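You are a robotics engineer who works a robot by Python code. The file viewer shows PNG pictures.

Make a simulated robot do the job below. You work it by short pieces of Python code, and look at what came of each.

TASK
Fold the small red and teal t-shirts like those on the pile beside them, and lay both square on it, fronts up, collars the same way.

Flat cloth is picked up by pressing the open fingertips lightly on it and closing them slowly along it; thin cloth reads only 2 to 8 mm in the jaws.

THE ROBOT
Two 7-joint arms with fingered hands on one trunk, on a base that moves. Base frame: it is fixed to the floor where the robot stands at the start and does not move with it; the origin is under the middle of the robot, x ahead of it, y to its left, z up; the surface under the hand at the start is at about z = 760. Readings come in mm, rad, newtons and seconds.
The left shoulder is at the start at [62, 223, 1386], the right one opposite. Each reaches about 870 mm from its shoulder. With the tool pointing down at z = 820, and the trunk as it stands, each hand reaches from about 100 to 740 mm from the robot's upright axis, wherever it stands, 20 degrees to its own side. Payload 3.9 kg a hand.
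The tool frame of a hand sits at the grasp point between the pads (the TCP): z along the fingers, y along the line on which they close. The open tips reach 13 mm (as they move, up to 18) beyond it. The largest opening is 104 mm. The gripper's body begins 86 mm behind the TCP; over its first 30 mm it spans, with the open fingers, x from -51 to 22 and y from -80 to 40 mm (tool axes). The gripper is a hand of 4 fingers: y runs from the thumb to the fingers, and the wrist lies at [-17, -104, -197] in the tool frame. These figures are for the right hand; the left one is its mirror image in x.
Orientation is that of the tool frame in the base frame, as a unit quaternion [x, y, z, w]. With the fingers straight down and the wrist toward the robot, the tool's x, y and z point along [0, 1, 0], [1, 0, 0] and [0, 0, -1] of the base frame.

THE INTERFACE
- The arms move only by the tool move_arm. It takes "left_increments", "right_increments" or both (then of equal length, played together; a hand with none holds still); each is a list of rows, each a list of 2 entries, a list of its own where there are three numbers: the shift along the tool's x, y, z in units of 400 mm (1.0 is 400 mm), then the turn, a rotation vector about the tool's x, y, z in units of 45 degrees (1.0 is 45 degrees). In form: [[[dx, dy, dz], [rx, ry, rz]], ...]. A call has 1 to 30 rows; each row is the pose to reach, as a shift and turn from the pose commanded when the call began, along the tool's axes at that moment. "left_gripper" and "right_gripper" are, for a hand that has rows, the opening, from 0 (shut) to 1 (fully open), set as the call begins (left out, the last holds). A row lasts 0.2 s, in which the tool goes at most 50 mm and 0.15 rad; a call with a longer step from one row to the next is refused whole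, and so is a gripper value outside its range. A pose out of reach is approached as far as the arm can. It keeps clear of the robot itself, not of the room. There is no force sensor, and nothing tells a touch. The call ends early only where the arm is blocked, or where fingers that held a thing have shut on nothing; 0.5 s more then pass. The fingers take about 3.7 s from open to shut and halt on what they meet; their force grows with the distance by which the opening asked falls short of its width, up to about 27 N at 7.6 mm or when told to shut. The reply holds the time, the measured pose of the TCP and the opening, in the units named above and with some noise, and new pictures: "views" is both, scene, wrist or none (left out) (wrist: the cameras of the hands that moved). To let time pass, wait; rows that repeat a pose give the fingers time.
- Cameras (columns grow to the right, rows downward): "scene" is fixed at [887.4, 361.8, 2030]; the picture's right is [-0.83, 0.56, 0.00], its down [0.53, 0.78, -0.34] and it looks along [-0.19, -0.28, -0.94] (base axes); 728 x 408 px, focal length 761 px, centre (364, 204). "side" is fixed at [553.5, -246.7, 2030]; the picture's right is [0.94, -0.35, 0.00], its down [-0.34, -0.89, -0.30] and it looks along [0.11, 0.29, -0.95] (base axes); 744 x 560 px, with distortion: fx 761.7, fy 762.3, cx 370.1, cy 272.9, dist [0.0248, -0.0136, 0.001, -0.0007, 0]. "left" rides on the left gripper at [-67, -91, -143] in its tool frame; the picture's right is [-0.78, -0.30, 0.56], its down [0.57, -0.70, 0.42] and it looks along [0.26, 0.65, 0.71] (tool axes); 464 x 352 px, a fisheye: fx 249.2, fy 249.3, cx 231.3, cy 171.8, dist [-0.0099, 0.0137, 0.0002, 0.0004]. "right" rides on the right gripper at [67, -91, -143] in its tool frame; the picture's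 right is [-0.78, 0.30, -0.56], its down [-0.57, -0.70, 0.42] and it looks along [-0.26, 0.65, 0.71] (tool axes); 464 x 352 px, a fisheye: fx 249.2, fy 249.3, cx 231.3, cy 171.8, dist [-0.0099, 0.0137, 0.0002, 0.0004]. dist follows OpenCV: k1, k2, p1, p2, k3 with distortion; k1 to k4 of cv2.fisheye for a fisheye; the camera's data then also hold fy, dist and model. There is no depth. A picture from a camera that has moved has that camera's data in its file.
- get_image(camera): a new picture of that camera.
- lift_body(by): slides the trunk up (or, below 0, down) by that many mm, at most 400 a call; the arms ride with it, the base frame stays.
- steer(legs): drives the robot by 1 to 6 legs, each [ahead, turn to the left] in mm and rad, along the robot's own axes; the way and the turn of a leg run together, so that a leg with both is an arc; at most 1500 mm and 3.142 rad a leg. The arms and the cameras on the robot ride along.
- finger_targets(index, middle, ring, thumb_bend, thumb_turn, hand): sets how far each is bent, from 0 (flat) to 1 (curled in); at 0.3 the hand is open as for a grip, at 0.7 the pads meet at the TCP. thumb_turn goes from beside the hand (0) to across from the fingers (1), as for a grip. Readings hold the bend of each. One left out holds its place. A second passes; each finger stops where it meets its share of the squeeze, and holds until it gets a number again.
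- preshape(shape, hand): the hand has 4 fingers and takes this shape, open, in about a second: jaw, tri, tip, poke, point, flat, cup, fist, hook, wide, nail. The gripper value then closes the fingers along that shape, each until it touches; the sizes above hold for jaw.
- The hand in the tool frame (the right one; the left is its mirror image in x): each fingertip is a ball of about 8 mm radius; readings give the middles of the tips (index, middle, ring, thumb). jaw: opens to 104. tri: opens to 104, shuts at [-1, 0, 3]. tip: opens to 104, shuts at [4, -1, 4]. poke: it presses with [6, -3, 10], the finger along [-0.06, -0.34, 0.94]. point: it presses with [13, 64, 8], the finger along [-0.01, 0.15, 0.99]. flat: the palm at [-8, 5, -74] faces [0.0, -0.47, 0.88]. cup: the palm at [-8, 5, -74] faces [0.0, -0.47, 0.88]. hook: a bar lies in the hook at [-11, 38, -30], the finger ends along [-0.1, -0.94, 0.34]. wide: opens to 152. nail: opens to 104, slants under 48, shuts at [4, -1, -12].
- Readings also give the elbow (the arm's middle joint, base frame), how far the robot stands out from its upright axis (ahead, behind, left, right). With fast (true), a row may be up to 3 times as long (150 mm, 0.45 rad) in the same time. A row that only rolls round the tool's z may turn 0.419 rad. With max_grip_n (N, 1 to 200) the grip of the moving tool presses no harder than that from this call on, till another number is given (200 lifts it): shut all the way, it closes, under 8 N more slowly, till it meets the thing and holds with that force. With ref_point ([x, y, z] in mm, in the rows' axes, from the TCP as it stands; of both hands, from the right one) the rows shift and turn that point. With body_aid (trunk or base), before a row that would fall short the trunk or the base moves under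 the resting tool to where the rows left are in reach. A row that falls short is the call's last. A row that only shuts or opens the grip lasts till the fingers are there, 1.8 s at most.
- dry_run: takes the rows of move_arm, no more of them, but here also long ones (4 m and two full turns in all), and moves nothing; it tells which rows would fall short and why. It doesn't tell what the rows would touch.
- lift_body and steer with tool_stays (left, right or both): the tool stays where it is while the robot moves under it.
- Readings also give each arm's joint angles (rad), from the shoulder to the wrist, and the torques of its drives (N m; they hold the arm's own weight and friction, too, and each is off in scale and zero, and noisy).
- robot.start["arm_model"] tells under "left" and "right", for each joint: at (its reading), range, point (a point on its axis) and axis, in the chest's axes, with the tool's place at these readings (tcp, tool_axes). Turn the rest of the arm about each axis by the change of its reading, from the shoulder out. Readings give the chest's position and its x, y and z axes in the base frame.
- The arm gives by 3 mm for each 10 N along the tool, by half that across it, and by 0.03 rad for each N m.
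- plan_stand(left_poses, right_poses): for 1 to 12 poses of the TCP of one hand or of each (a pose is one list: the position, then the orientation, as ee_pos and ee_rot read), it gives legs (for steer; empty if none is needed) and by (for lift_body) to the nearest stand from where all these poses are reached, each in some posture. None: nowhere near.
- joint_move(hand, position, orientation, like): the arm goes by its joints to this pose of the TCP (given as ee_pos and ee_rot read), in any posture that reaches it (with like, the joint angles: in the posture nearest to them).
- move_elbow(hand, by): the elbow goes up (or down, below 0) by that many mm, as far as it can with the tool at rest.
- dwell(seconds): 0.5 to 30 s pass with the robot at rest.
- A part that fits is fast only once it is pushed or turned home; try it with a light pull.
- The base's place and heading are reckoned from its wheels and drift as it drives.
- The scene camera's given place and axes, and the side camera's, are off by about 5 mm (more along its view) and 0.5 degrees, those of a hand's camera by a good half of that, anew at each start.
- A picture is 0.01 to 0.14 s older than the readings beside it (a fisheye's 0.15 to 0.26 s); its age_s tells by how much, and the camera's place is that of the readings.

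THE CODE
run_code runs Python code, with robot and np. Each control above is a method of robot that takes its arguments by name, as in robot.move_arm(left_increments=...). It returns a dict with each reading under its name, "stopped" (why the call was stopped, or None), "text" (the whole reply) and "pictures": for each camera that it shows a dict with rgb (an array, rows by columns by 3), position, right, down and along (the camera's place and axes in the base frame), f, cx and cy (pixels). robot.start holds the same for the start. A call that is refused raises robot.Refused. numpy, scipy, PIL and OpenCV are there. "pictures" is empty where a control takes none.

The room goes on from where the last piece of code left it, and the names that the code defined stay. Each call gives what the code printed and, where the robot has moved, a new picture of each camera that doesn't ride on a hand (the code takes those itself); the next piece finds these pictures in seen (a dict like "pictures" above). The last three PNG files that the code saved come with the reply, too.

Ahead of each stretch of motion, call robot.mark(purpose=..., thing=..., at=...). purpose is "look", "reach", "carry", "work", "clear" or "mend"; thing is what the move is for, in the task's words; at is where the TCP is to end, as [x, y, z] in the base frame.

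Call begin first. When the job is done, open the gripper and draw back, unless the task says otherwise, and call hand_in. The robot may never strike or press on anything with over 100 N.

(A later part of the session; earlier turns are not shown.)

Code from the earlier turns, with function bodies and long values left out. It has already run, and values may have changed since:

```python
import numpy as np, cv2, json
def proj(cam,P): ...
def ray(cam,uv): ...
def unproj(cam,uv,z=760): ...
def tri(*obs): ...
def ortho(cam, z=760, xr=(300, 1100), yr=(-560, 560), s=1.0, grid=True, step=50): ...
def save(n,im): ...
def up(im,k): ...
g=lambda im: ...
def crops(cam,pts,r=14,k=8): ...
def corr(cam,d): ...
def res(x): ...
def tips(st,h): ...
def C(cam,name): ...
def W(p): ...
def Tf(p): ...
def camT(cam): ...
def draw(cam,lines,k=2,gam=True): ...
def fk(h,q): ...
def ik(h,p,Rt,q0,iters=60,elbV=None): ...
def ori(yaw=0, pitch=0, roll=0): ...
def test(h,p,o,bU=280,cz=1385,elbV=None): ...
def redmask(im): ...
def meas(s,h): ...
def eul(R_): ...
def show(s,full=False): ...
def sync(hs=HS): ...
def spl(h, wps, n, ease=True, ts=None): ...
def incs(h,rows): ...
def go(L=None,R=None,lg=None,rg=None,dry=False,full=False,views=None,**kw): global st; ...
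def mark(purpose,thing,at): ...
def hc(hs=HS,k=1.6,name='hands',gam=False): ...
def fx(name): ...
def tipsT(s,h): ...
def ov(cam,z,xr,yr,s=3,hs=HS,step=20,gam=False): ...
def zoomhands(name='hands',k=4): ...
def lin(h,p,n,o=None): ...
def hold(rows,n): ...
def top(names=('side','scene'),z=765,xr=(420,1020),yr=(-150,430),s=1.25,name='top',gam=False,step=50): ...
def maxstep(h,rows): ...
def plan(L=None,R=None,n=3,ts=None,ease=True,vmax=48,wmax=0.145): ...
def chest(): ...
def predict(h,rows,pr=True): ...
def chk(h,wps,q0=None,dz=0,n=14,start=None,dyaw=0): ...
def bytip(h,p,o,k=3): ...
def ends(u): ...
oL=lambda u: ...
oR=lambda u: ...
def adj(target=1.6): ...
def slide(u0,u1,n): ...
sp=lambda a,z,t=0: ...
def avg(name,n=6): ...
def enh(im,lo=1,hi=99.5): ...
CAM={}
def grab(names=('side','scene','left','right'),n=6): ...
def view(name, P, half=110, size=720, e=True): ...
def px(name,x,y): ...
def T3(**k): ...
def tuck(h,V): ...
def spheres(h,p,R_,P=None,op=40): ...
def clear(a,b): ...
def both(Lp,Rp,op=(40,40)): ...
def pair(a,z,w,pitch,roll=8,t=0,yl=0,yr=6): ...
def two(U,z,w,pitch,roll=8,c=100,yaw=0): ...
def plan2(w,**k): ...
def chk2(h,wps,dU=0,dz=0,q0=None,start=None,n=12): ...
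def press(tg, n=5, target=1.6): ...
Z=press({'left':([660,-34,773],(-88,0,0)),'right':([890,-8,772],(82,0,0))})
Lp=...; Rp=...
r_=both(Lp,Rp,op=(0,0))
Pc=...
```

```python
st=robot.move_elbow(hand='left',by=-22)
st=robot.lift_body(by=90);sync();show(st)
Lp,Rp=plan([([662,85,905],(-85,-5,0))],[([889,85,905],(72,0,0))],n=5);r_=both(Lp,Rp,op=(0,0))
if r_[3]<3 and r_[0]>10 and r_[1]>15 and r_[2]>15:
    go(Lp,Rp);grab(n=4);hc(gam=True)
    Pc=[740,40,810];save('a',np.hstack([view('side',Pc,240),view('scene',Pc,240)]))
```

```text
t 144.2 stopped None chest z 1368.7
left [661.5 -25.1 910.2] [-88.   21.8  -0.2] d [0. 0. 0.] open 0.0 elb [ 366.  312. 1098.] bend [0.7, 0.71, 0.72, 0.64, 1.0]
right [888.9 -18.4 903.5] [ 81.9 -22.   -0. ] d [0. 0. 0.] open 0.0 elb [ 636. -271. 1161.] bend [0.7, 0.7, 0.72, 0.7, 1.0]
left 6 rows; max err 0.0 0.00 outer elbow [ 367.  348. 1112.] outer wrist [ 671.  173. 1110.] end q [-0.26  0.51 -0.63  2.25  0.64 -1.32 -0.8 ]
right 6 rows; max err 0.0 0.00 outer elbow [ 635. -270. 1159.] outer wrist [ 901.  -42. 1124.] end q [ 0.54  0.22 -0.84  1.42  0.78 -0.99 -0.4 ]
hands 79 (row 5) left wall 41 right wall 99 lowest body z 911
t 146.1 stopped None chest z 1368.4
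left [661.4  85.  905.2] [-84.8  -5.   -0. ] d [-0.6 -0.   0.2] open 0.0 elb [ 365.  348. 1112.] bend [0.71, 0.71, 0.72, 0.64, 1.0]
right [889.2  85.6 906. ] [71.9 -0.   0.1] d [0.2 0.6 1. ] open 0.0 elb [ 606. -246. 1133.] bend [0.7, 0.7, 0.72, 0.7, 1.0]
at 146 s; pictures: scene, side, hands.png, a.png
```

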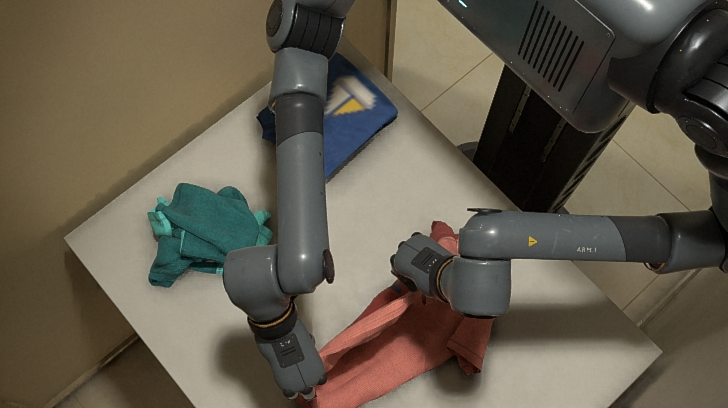

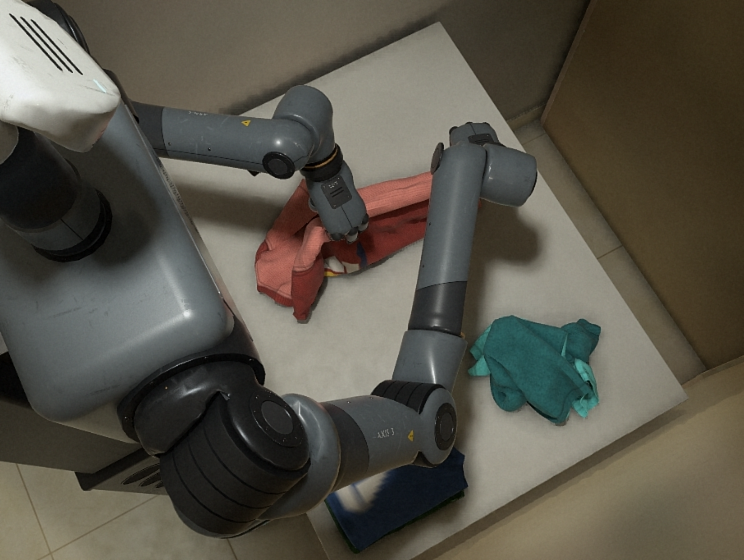

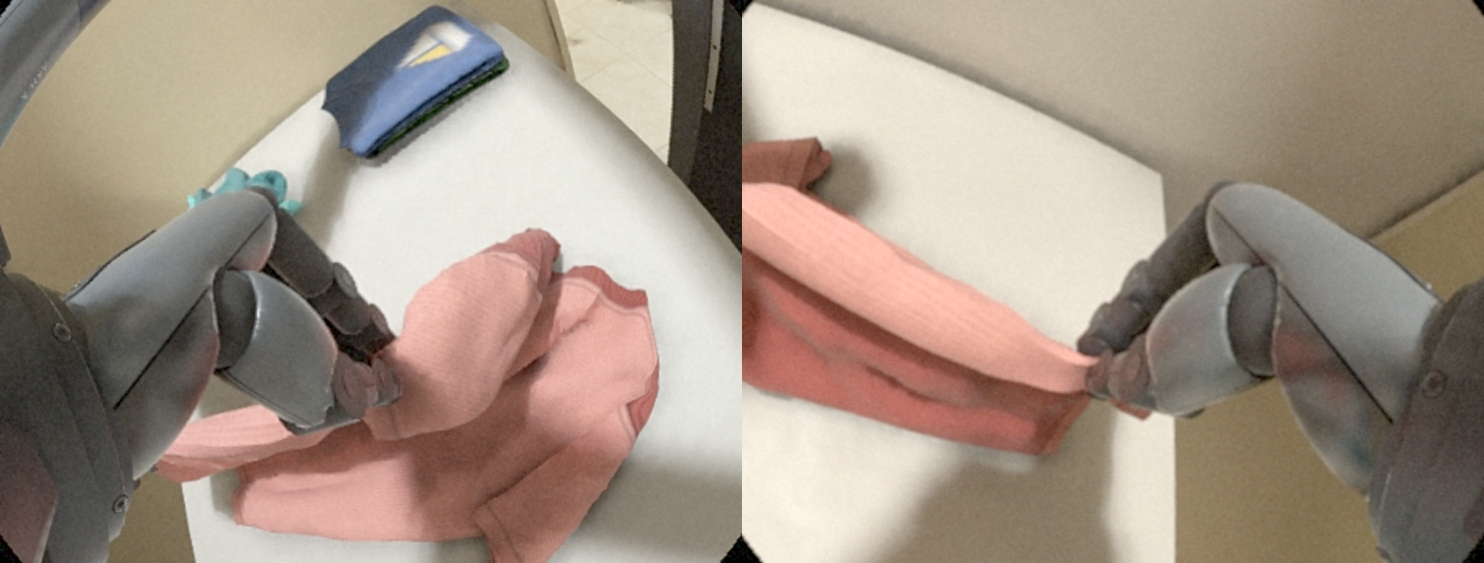

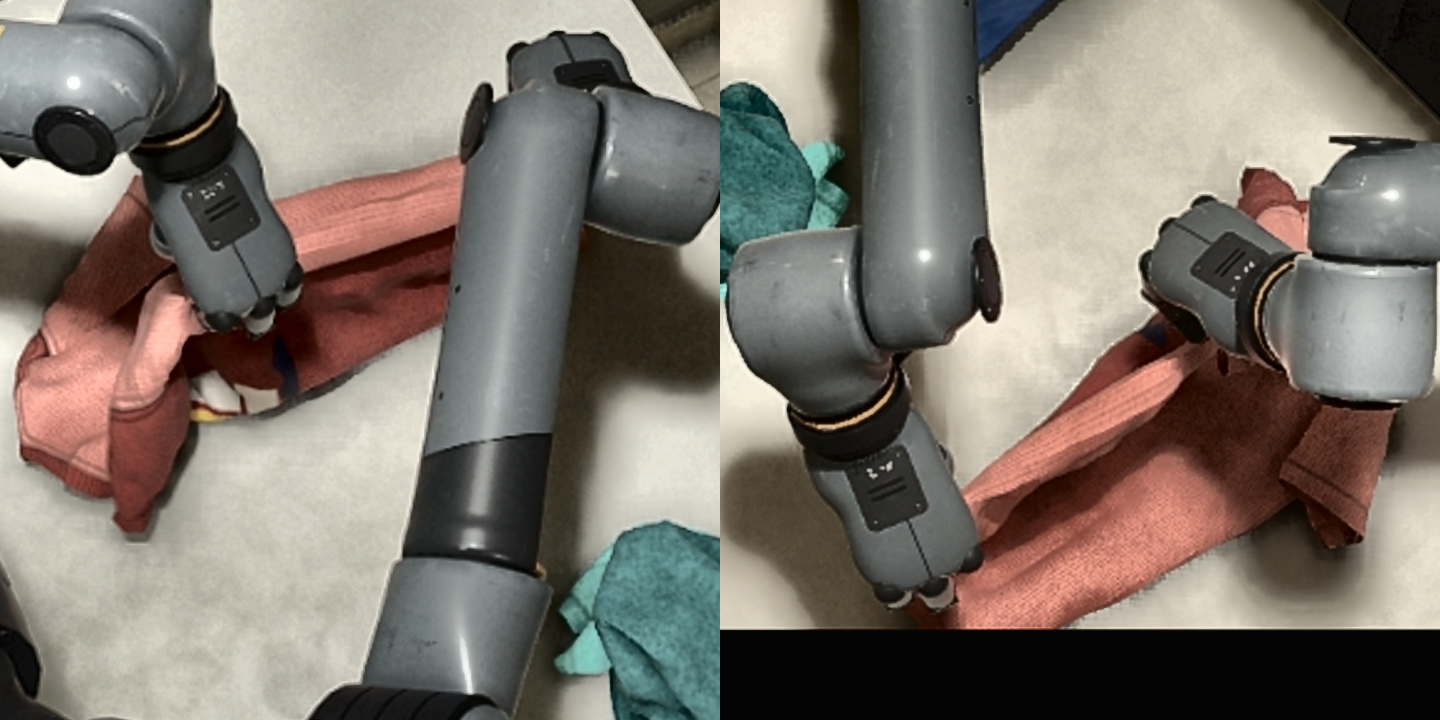

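```python
mark('mend','red t-shirt',[889,130,1075])
st=robot.lift_body(by=115);sync();show(st)
Lp,Rp=plan([([665,135,1075],(-68,-12,0))],[([893,135,1075],(66,0,0))],n=5);r_=both(Lp,Rp,op=(0,0))
if r_[3]<3 and r_[0]>10 and r_[1]>15 and r_[2]>15:
    go(Lp,Rp);grab(n=3);hc(gam=True)
    Pc=[740,130,900];save('a',np.hstack([view('side',Pc,260),view('scene',Pc,260)]))
```

```text
t 148.4 stopped None chest z 1484.3
left [ 661.3   84.6 1019.6] [-84.8  -5.   -0. ] d [0. 0. 0.] open 0.0 elb [ 365.  347. 1228.] bend [0.71, 0.71, 0.72, 0.64, 1.0]
right [ 888.6   85.5 1019.6] [71.9 -0.1  0.1] d [0. 0. 0.] open 0.0 elb [ 606. -246. 1249.] bend [0.7, 0.7, 0.72, 0.7, 1.0]
left 5 rows; max err 0.0 0.00 outer elbow [ 350.  349. 1233.] outer wrist [ 658.  198. 1289.] end q [-0.34  0.51 -0.53  2.43  0.49 -1.48 -0.51]
right 5 rows; max err 0.0 0.00 outer elbow [ 607. -243. 1249.] outer wrist [ 872.  -14. 1222.] end q [ 0.6   0.13 -0.84  1.44  0.64 -1.07 -0.17]
hands 63 (row 4) left wall 40 right wall 126 lowest body z 1040
t 149.9 stopped None chest z 1484.4
left [ 665.1  136.  1076. ] [-68.1 -11.8   0.1] d [0.1 1.  1. ] open 0.0 elb [ 346.  350. 1234.] bend [0.71, 0.71, 0.72, 0.64, 1.0]
right [ 892.4  135.1 1076. ] [66. -0.  0.] d [-0.6  0.1  1. ] open 0.0 elb [ 635. -233. 1270.] bend [0.7, 0.7, 0.72, 0.7, 1.0]
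at 152 s; pictures: scene, side, hands.png, a.png
```

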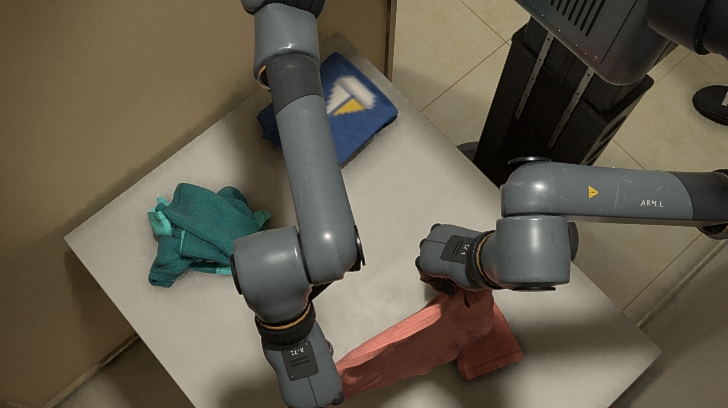

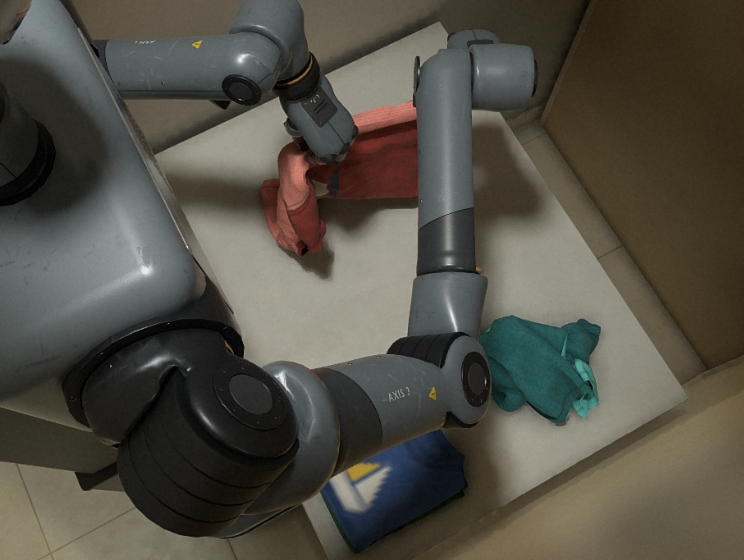

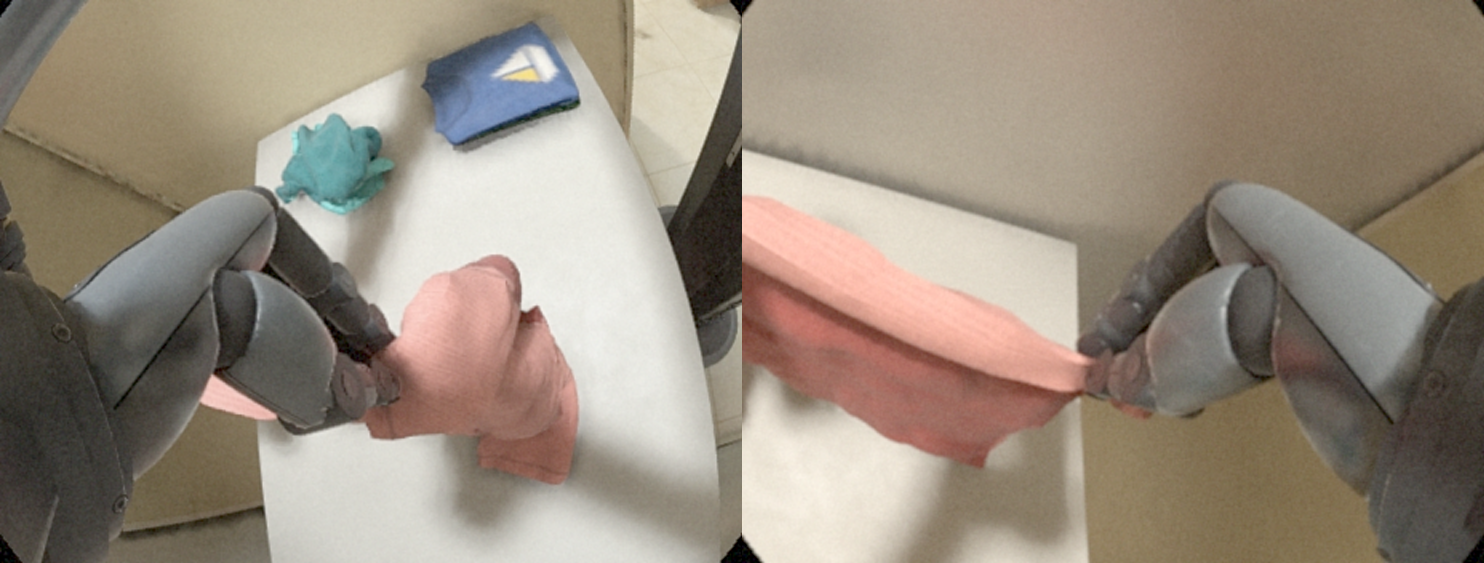

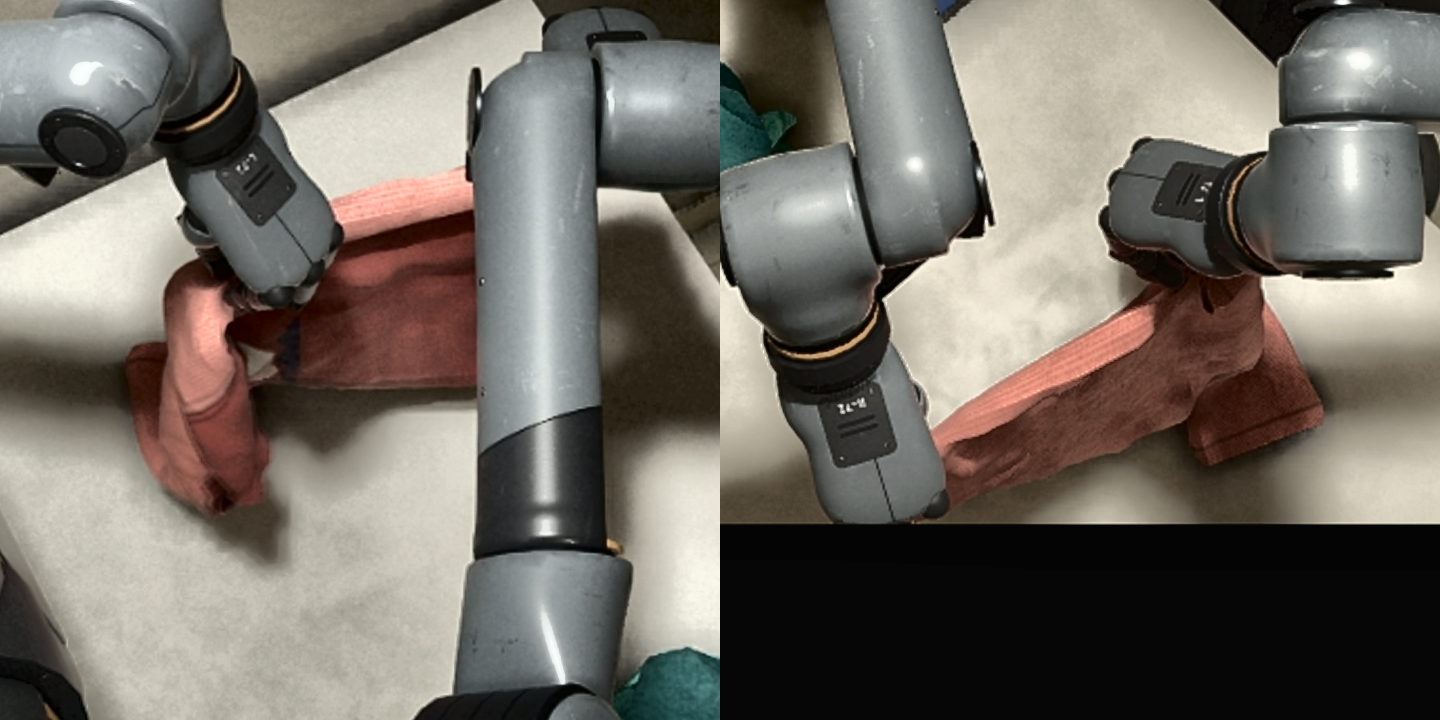

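```python
import inspect
names=['meas','eul','ori','show','sync','mark','spl','lin','hold','plan','two','plan2','go','press','bytip','predict','both','chk','chk2','tuck','tipsT','fx','hc','zoomhands','top','ortho','ov','grab','view','T3','enh','g','up','save']
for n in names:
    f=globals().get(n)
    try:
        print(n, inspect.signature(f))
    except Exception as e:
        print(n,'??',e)
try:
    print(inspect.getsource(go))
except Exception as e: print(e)
show()
```

```text
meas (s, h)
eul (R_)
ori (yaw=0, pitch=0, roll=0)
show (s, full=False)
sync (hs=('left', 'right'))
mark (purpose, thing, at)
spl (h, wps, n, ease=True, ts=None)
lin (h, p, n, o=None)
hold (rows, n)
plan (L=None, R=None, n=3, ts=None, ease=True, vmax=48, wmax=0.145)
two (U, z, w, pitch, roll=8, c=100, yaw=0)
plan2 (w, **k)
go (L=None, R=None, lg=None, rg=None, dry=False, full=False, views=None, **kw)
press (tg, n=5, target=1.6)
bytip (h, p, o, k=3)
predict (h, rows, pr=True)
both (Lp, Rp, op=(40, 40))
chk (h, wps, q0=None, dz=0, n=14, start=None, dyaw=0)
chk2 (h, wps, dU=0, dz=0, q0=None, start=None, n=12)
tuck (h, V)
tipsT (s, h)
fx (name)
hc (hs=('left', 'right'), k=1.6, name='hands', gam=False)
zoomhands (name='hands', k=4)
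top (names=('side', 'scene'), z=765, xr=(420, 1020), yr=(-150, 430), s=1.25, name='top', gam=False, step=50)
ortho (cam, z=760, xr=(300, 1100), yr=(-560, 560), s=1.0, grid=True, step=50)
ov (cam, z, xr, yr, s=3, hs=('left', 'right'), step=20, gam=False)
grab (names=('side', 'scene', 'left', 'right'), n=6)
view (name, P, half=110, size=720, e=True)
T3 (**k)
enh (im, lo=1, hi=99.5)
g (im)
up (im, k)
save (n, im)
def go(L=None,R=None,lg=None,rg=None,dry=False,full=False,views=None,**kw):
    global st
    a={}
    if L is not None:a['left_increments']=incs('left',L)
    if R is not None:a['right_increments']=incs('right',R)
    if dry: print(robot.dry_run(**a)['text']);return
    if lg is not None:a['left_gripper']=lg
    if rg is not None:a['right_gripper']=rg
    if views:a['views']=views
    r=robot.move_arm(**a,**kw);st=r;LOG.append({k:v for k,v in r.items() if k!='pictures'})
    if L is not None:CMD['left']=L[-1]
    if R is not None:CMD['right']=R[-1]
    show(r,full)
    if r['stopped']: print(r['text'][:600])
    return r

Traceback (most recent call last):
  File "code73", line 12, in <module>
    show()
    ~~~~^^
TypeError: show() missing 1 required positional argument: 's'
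at 152 s; pictures: none, as the robot has not moved
```

```python
show(st,True)
grab()
save('a',np.hstack([enh(CAM['side']['rgb'])[:408*0+560,:], np.pad(enh(CAM['scene']['rgb']),((0,152),(0,0),(0,0)))]).astype(np.uint8))
hc()
```

```text
t 149.9 stopped None chest z 1484.4
left [ 665.1  136.  1076. ] [-68.1 -11.8   0.1] d [0.1 1.  1. ] open 0.0 elb [ 346.  350. 1234.] bend [0.71, 0.71, 0.72, 0.64, 1.0]
   tips [[-6.9, 1.0, 3.4], [10.5, 1.5, 5.7], [29.8, 1.3, 1.0], [0.8, -16.3, 3.6]] tq [3.14, 2.13, 2.26, 7.69, -0.42, 0.16, 0.01] q [-0.339, 0.517, -0.522, 2.431, 0.494, -1.477, -0.517]
right [ 892.4  135.1 1076. ] [66. -0.  0.] d [-0.6  0.1  1. ] open 0.0 elb [ 635. -233. 1270.] bend [0.7, 0.7, 0.72, 0.7, 1.0]
   tips [[7.5, 2.0, 4.1], [-10.4, 6.8, 4.7], [-28.1, -0.1, 0.9], [-4.0, -9.3, 4.6]] tq [10.96, -2.37, 9.3, 6.89, -1.1, 1.14, -0.12] q [0.67, 0.206, -0.944, 1.464, 0.709, -1.012, -0.079]
at 152 s; pictures: a.png, hands.png
```

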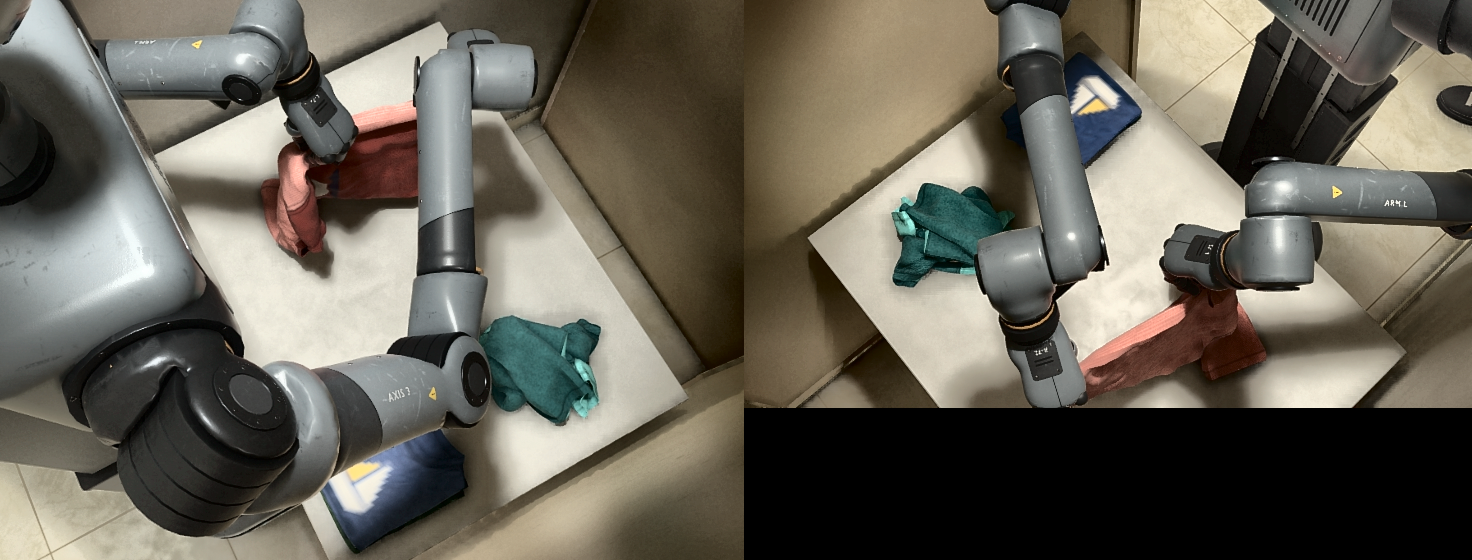

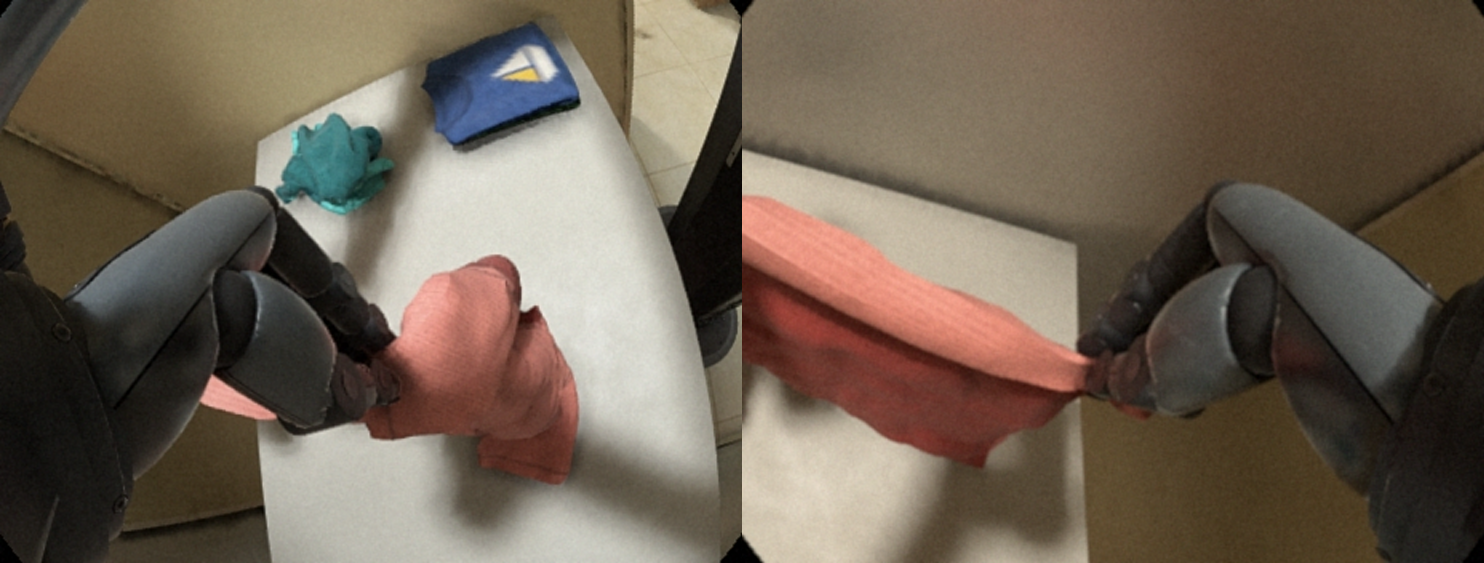

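```python
P=(610,130,900)
save('a',np.hstack([view('side',P,230),view('scene',P,230)]))
save('b',np.hstack([view('left',P,230),view('right',(780,135,900),260)]))
```

```text
at 152 s; pictures: a.png, b.png
```

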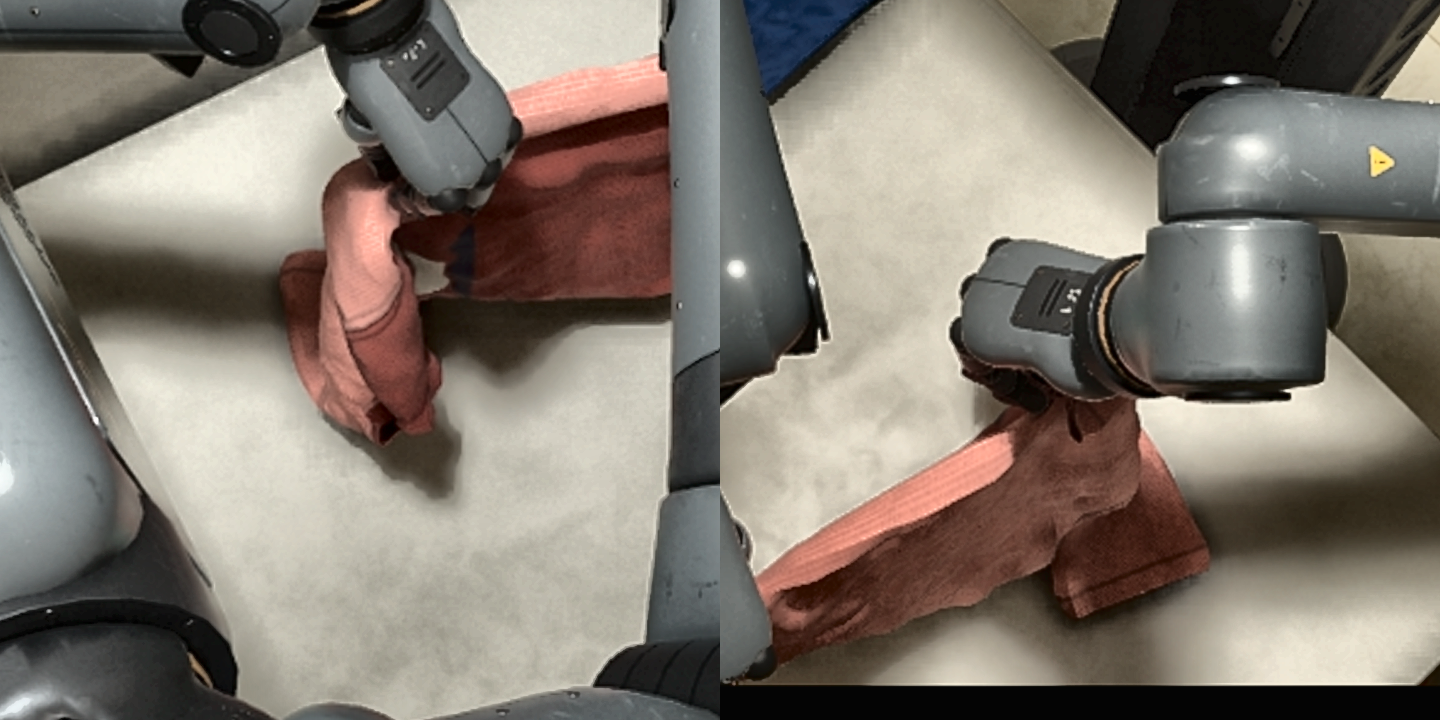

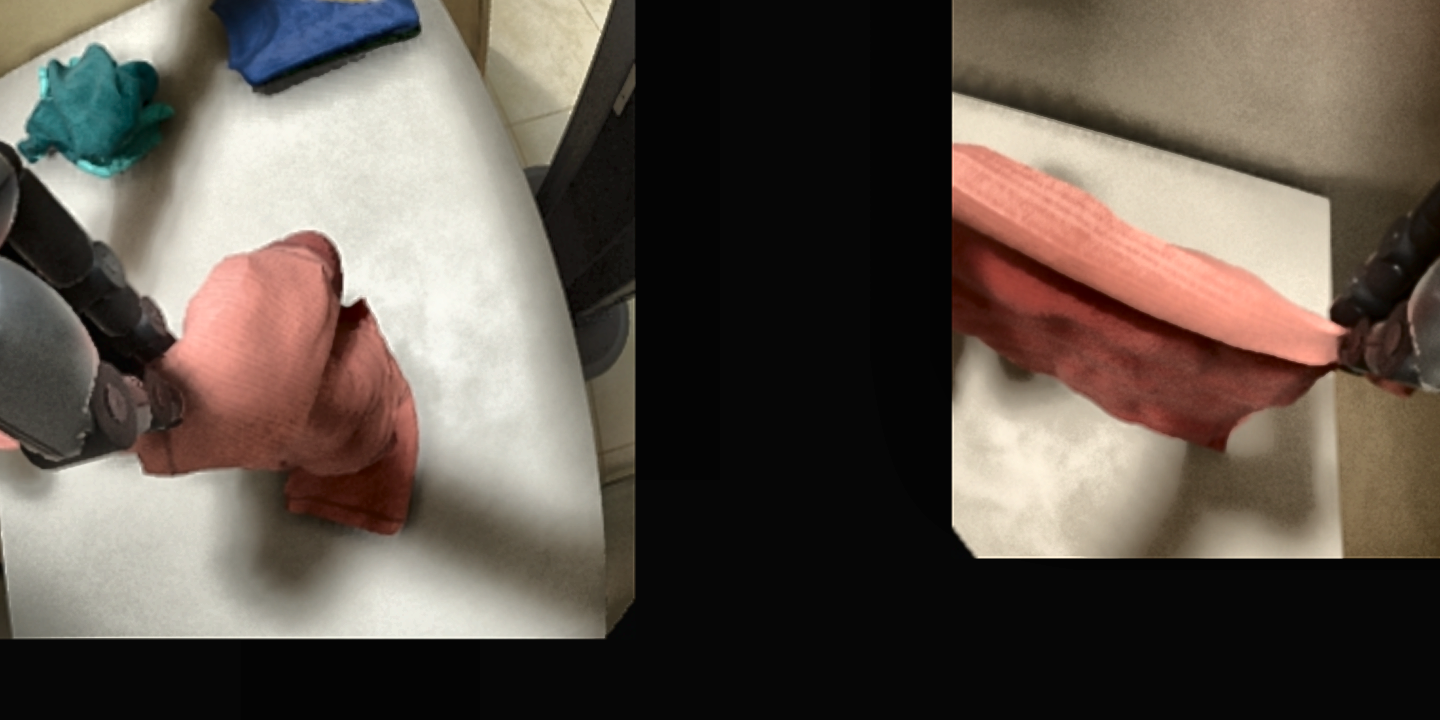

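```python
print(chest()[0])
for V in (180,210,240):
  for pit in (-12,-25):
    chk('left',[((700,V,1076),(-68,pit,0)),((760,V-100,960),(-68,-5,0)),((770,V-280,800),(-68,10,0))])
  chk('right',[((927,V,1076),(66,0,0)),((987,V-100,960),(66,-5,0)),((997,V-280,800),(66,-10,0))])
  chk('right',[((927,V,1076),(60,20,0)),((987,V-100,960),(60,10,15)),((997,V-280,800),(66,-5,15))])
  print()
```

```text
[ 358.288   -0.127 1484.4  ]
left (700, 180, 1076) (-68, -12, 0) err 0/0 0.00 q [-0.28  0.54 -0.36  2.36  0.66 -1.5  -0.6 ] elb [ 367.  363. 1236.] wr [ 693.  243. 1290.]
left (760, 80, 960) (-68, -5, 0) err 0/0 0.00 q [-0.09  0.33 -0.57  1.85  0.56 -1.15 -0.67] elb [ 422.  302. 1205.] wr [ 743.  167. 1165.]
left (770, -100, 800) (-68, 10, 0) err 0/0 0.00 q [ 0.25 -0.08 -0.75  0.83  0.99 -0.42 -1.13] elb [ 516.  177. 1211.] wr [734.  33. 975.]
left (700, 180, 1076) (-68, -25, 0) err 0/0 0.00 q [-0.13  0.53 -0.51  2.3   0.51 -1.69 -0.46] elb [ 408.  358. 1227.] wr [ 711.  197. 1298.]
left (760, 80, 960) (-68, -5, 0) err 0/0 0.00 q [-0.08  0.35 -0.59  1.86  0.57 -1.13 -0.65] elb [ 424.  307. 1206.] wr [ 743.  167. 1165.]
left (770, -100, 800) (-68, 10, 0) err 0/0 0.00 q [ 0.25 -0.07 -0.77  0.83  1.   -0.41 -1.12] elb [ 517.  179. 1211.] wr [734.  33. 975.]
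right (927, 180, 1076) (66, 0, 0) err 0/0 0.00 q [ 0.83  0.05 -0.94  1.16  0.78 -0.94 -0.13] elb [ 659. -177. 1298.] wr [ 900.   78. 1273.]
right (987, 80, 960) (66, -5, 0) err 26/26 0.02 q [ 1.12 -0.22 -1.13  0.08  1.67 -0.69 -0.96] elb [ 667.  -83. 1359.] wr [ 947.   -9. 1158.]
right (997, -100, 800) (66, -10, 0) err 149/149 0.12 q [ 0.8  -0.06 -1.02  0.08  1.69 -0.69 -1.36] elb [ 643. -148. 1290.] wr [ 863. -152. 1014.]
right (927, 180, 1076) (60, 20, 0) err 0/0 0.00 q [ 0.57  0.12 -0.9   1.36  0.6  -0.6  -0.1 ] elb [ 609. -216. 1249.] wr [ 859.   28. 1225.]
right (987, 80, 960) (60, 10, 15) err 35/35 0.02 q [ 0.88  0.01 -0.73  0.5   1.57 -0.77 -0.99] elb [ 670. -166. 1313.] wr [ 949.  -64. 1123.]
right (997, -100, 800) (66, -5, 15) err 171/171 0.12 q [ 0.68  0.16 -0.91  0.5   1.58 -0.93 -1.14] elb [ 636. -220. 1271.] wr [ 883. -177. 1022.]

left (700, 210, 1076) (-68, -12, 0) err 0/0 0.00 q [-0.31  0.58 -0.27  2.35  0.74 -1.49 -0.66] elb [ 359.  373. 1243.] wr [ 693.  273. 1290.]
left (760, 110, 960) (-68, -5, 0) err 0/0 0.00 q [-0.11  0.36 -0.51  1.87  0.62 -1.16 -0.73] elb [ 415.  313. 1208.] wr [ 743.  197. 1165.]
left (770, -70, 800) (-68, 10, 0) err 0/0 0.00 q [ 0.19 -0.03 -0.69  0.92  0.98 -0.48 -1.18] elb [ 502.  195. 1205.] wr [734.  63. 975.]
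left (700, 210, 1076) (-68, -25, 0) err 0/0 0.00 q [-0.17  0.58 -0.43  2.31  0.56 -1.67 -0.52] elb [ 398.  371. 1235.] wr [ 711.  227. 1298.]
left (760, 110, 960) (-68, -5, 0) err 0/0 0.00 q [-0.11  0.38 -0.52  1.88  0.63 -1.15 -0.72] elb [ 417.  318. 1210.] wr [ 743.  197. 1165.]
left (770, -70, 800) (-68, 10, 0) err 0/0 0.00 q [ 0.19 -0.02 -0.7   0.92  0.99 -0.48 -1.17] elb [ 503.  197. 1205.] wr [734.  63. 975.]
right (927, 210, 1076) (66, 0, 0) err 0/0 0.00 q [ 0.89 -0.04 -0.95  1.03  0.78 -0.9  -0.13] elb [ 662. -148. 1309.] wr [ 900.  108. 1273.]
right (987, 110, 960) (66, -5, 0) err 45/45 0.04 q [ 1.11 -0.26 -1.21  0.1   1.68 -0.67 -0.89] elb [ 658.  -73. 1354.] wr [ 933.   17. 1153.]
right (997, -70, 800) (66, -10, 0) err 162/162 0.14 q [ 0.79 -0.1  -1.07  0.1   1.69 -0.67 -1.3 ] elb [ 637. -139. 1287.] wr [ 854. -127. 1009.]
right (927, 210, 1076) (60, 20, 0) err 0/0 0.00 q [ 0.61  0.04 -0.91  1.26  0.56 -0.57 -0.06] elb [ 614. -191. 1255.] wr [ 859.   58. 1225.]
right (987, 110, 960) (60, 10, 15) err 52/52 0.04 q [ 0.87 -0.02 -0.79  0.54  1.56 -0.72 -0.92] elb [ 663. -157. 1308.] wr [ 935.  -32. 1121.]
right (997, -70, 800) (66, -5, 15) err 179/179 0.12 q [ 0.67  0.14 -0.94  0.54  1.57 -0.89 -1.07] elb [ 632. -214. 1267.] wr [ 876. -151. 1020.]

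left (700, 240, 1076) (-68, -12, 0) err 0/0 0.00 q [-0.34  0.61 -0.18  2.34  0.82 -1.49 -0.72] elb [ 352.  381. 1251.] wr [ 693.  303. 1290.]
left (760, 140, 960) (-68, -5, 0) err 0/0 0.00 q [-0.14  0.4  -0.45  1.89  0.68 -1.17 -0.79] elb [ 409.  324. 1212.] wr [ 743.  227. 1165.]
left (770, -40, 800) (-68, 10, 0) err 0/0 0.00 q [ 0.14  0.02 -0.63  0.99  1.   -0.55 -1.24] elb [ 490.  210. 1201.] wr [734.  93. 975.]
left (700, 240, 1076) (-68, -25, 0) err 0/0 0.00 q [-0.21  0.62 -0.35  2.31  0.63 -1.65 -0.58] elb [ 388.  382. 1244.] wr [ 711.  257. 1298.]
left (760, 140, 960) (-68, -5, 0) err 0/0 0.00 q [-0.13  0.41 -0.46  1.89  0.69 -1.16 -0.78] elb [ 410.  327. 1213.] wr [ 743.  227. 1165.]
left (770, -40, 800) (-68, 10, 0) err 0/0 0.00 q [ 0.14  0.02 -0.64  0.99  1.   -0.54 -1.23] elb [ 491.  212. 1201.] wr [734.  93. 975.]
right (927, 240, 1076) (66, 0, 0) err 0/0 0.00 q [ 0.96 -0.15 -0.96  0.87  0.8  -0.85 -0.13] elb [ 662. -115. 1326.] wr [ 900.  138. 1273.]
right (987, 140, 960) (66, -5, 0) err 67/67 0.06 q [ 1.08 -0.27 -1.29  0.16  1.67 -0.65 -0.78] elb [ 652.  -72. 1347.] wr [ 919.   41. 1146.]
right (997, -40, 800) (66, -10, 0) err 172/172 0.16 q [ 0.77 -0.1  -1.14  0.16  1.68 -0.66 -1.2 ] elb [ 631. -137. 1282.] wr [ 847. -103. 1006.]
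right (927, 240, 1076) (60, 20, 0) err 0/0 0.00 q [ 0.66 -0.04 -0.93  1.15  0.53 -0.54 -0.03] elb [ 619. -164. 1264.] wr [ 859.   88. 1225.]
right (987, 140, 960) (60, 10, 15) err 68/68 0.05 q [ 0.89 -0.09 -0.82  0.47  1.57 -0.69 -0.91] elb [ 660. -136. 1313.] wr [ 922.   -2. 1117.]
right (997, -40, 800) (66, -5, 15) err 185/185 0.13 q [ 0.69  0.08 -0.97  0.47  1.58 -0.87 -1.07] elb [ 633. -194. 1270.] wr [ 870. -127. 1017.]
at 152 s; pictures: none, as the robot has not moved
```

```python
L=[((688,200,1098),(-68,-14,0)),((705,195,1060),(-70,-14,0)),((728,125,985),(-76,-14,0))]
R=[((913,200,1098),(62,10,0)),((930,195,1060),(62,10,0)),((952,125,985),(62,10,0))]
Lp,Rp=plan(L,R,n=12);print(both(Lp,Rp,(0,0)))
go(Lp,Rp,dry=True)
oL=predict('left',Lp);oR=predict('right',Rp)
qL=chk('left',[((728,125,985),(-76,-14,0)),((738,10,875),(-80,-10,0)),((740,-85,795),(-80,-5,0))],q0=oL[-1][0],dz=-160,start=np.r_[728,125,985,-76,-14,0])
qR=chk('right',[((952,125,985),(62,10,0)),((962,10,875),(64,10,0)),((964,-85,795),(66,10,0))],q0=oR[-1][0],dz=-160,start=np.r_[952,125,985,62,10,0])
```

```text
left 12 rows; max err 0.0 0.00 outer elbow [ 357.  371. 1243.] outer wrist [ 681.  255. 1314.] end q [-0.11  0.44 -0.59  2.01  0.56 -1.35 -0.7 ]
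right 12 rows; max err 0.0 0.00 outer elbow [ 635. -228. 1270.] outer wrist [ 903.   -4. 1160.] end q [ 0.7   0.12 -0.95  1.02  0.92 -0.56 -0.37]
hands 46 (row 11) left wall 18 right wall 141 lowest body z 996
(np.float64(45.88639883491837), np.float64(17.749019339503036), np.float64(141.34449477962787), np.float64(0.005484341834720341))
every row is in reach
left fingertips at the last pose, as now bent (base frame): [[700.0, 214.0, 983.0], [717.0, 220.0, 981.0], [733.0, 226.0, 985.0], [701.0, 232.0, 987.0]]
right fingertips at the last pose, as now bent (base frame): [[924.0, 251.0, 983.0], [942.0, 248.0, 983.0], [956.0, 235.0, 986.0], [930.0, 236.0, 981.0]]
left 12 rows; max err 0.0 0.00 outer elbow [ 357.  371. 1243.] outer wrist [ 681.  255. 1314.] end q [-0.11  0.44 -0.59  2.01  0.56 -1.35 -0.7 ]
right 12 rows; max err 0.0 0.00 outer elbow [ 635. -228. 1270.] outer wrist [ 903.   -4. 1160.] end q [ 0.7   0.12 -0.95  1.02  0.92 -0.56 -0.37]
left (728, 125, 985) (-76, -14, 0) err 0/0 0.00 q [ 0.    0.45 -0.45  2.37  0.7  -1.77 -0.5 ] elb [ 451.  337. 1058.] wr [ 731.  181. 1201.]
left (738, 10, 875) (-80, -10, 0) err 0/0 0.00 q [ 0.06  0.3  -0.75  2.    0.51 -1.42 -0.55] elb [ 464.  289. 1044.] wr [ 743.   81. 1087.]
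left (740, -85, 795) (-80, -5, 0) err 0/0 0.00 q [ 0.12  0.11 -0.88  1.61  0.44 -1.11 -0.56] elb [ 479.  232. 1039.] wr [ 741.    4. 1000.]
right (952, 125, 985) (62, 10, 0) err 0/0 0.00 q [ 0.74  0.28 -0.85  1.5   0.8  -0.92 -0.08] elb [ 654. -250. 1130.] wr [ 903.   -4. 1160.]
right (962, 10, 875) (64, 10, 0) err 0/0 0.00 q [ 0.6   0.44 -0.82  1.38  1.09 -0.74 -0.5 ] elb [ 624. -304. 1116.] wr [ 917. -120. 1050.]
right (964, -85, 795) (66, 10, 0) err 0/0 0.00 q [ 0.57  0.47 -0.74  1.11  1.45 -0.74 -1.02] elb [ 617. -315. 1115.] wr [ 924. -217.  970.]
at 152 s; pictures: scene, side
```

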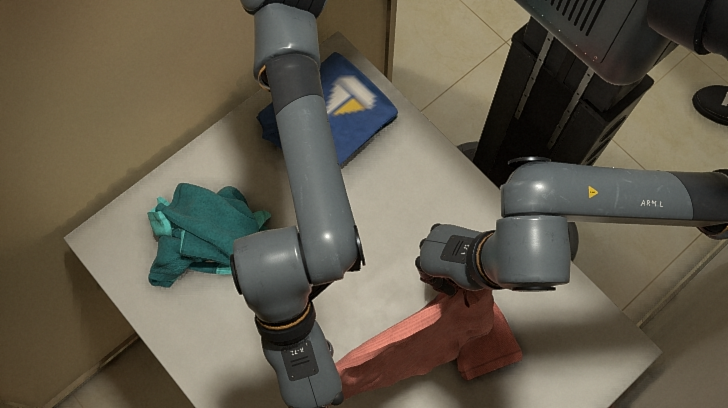

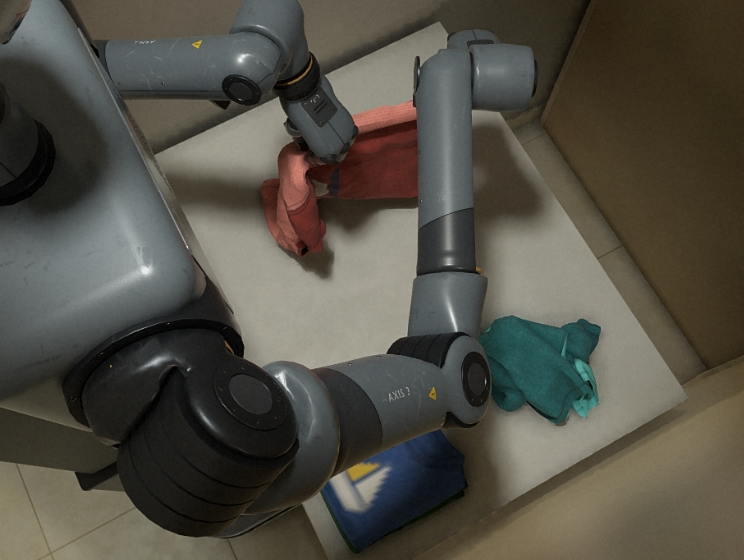

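```python
L=[((690,192,1095),(-68,-14,0)),((707,188,1058),(-70,-14,0)),((728,120,985),(-76,-14,0))]
R=[((915,196,1095),(62,10,0)),((932,192,1058),(62,10,0)),((952,124,985),(62,10,0))]
Lp,Rp=plan(L,R,n=12)
mark('mend','red t-shirt: lay it flat, face down',(728,120,985))
go(Lp,Rp)
grab(n=3);P=(680,130,860)
save('a',np.hstack([view('side',P,260),view('scene',P,260)]))
hc()
```

```text
t 154.9 stopped None chest z 1484.3
left [728.1 120.2 985.6] [-76.1 -14.   -0.1] d [0.1 0.2 0.6] open 0.0 elb [ 418.  331. 1214.] bend [0.71, 0.71, 0.72, 0.64, 1.0]
right [952.  123.2 985.8] [62.3 10.  -0.3] d [-0.  -0.8  0.8] open 0.0 elb [ 648. -218. 1282.] bend [0.7, 0.7, 0.72, 0.7, 1.0]
at 156 s; pictures: scene, side, a.png, hands.png
```

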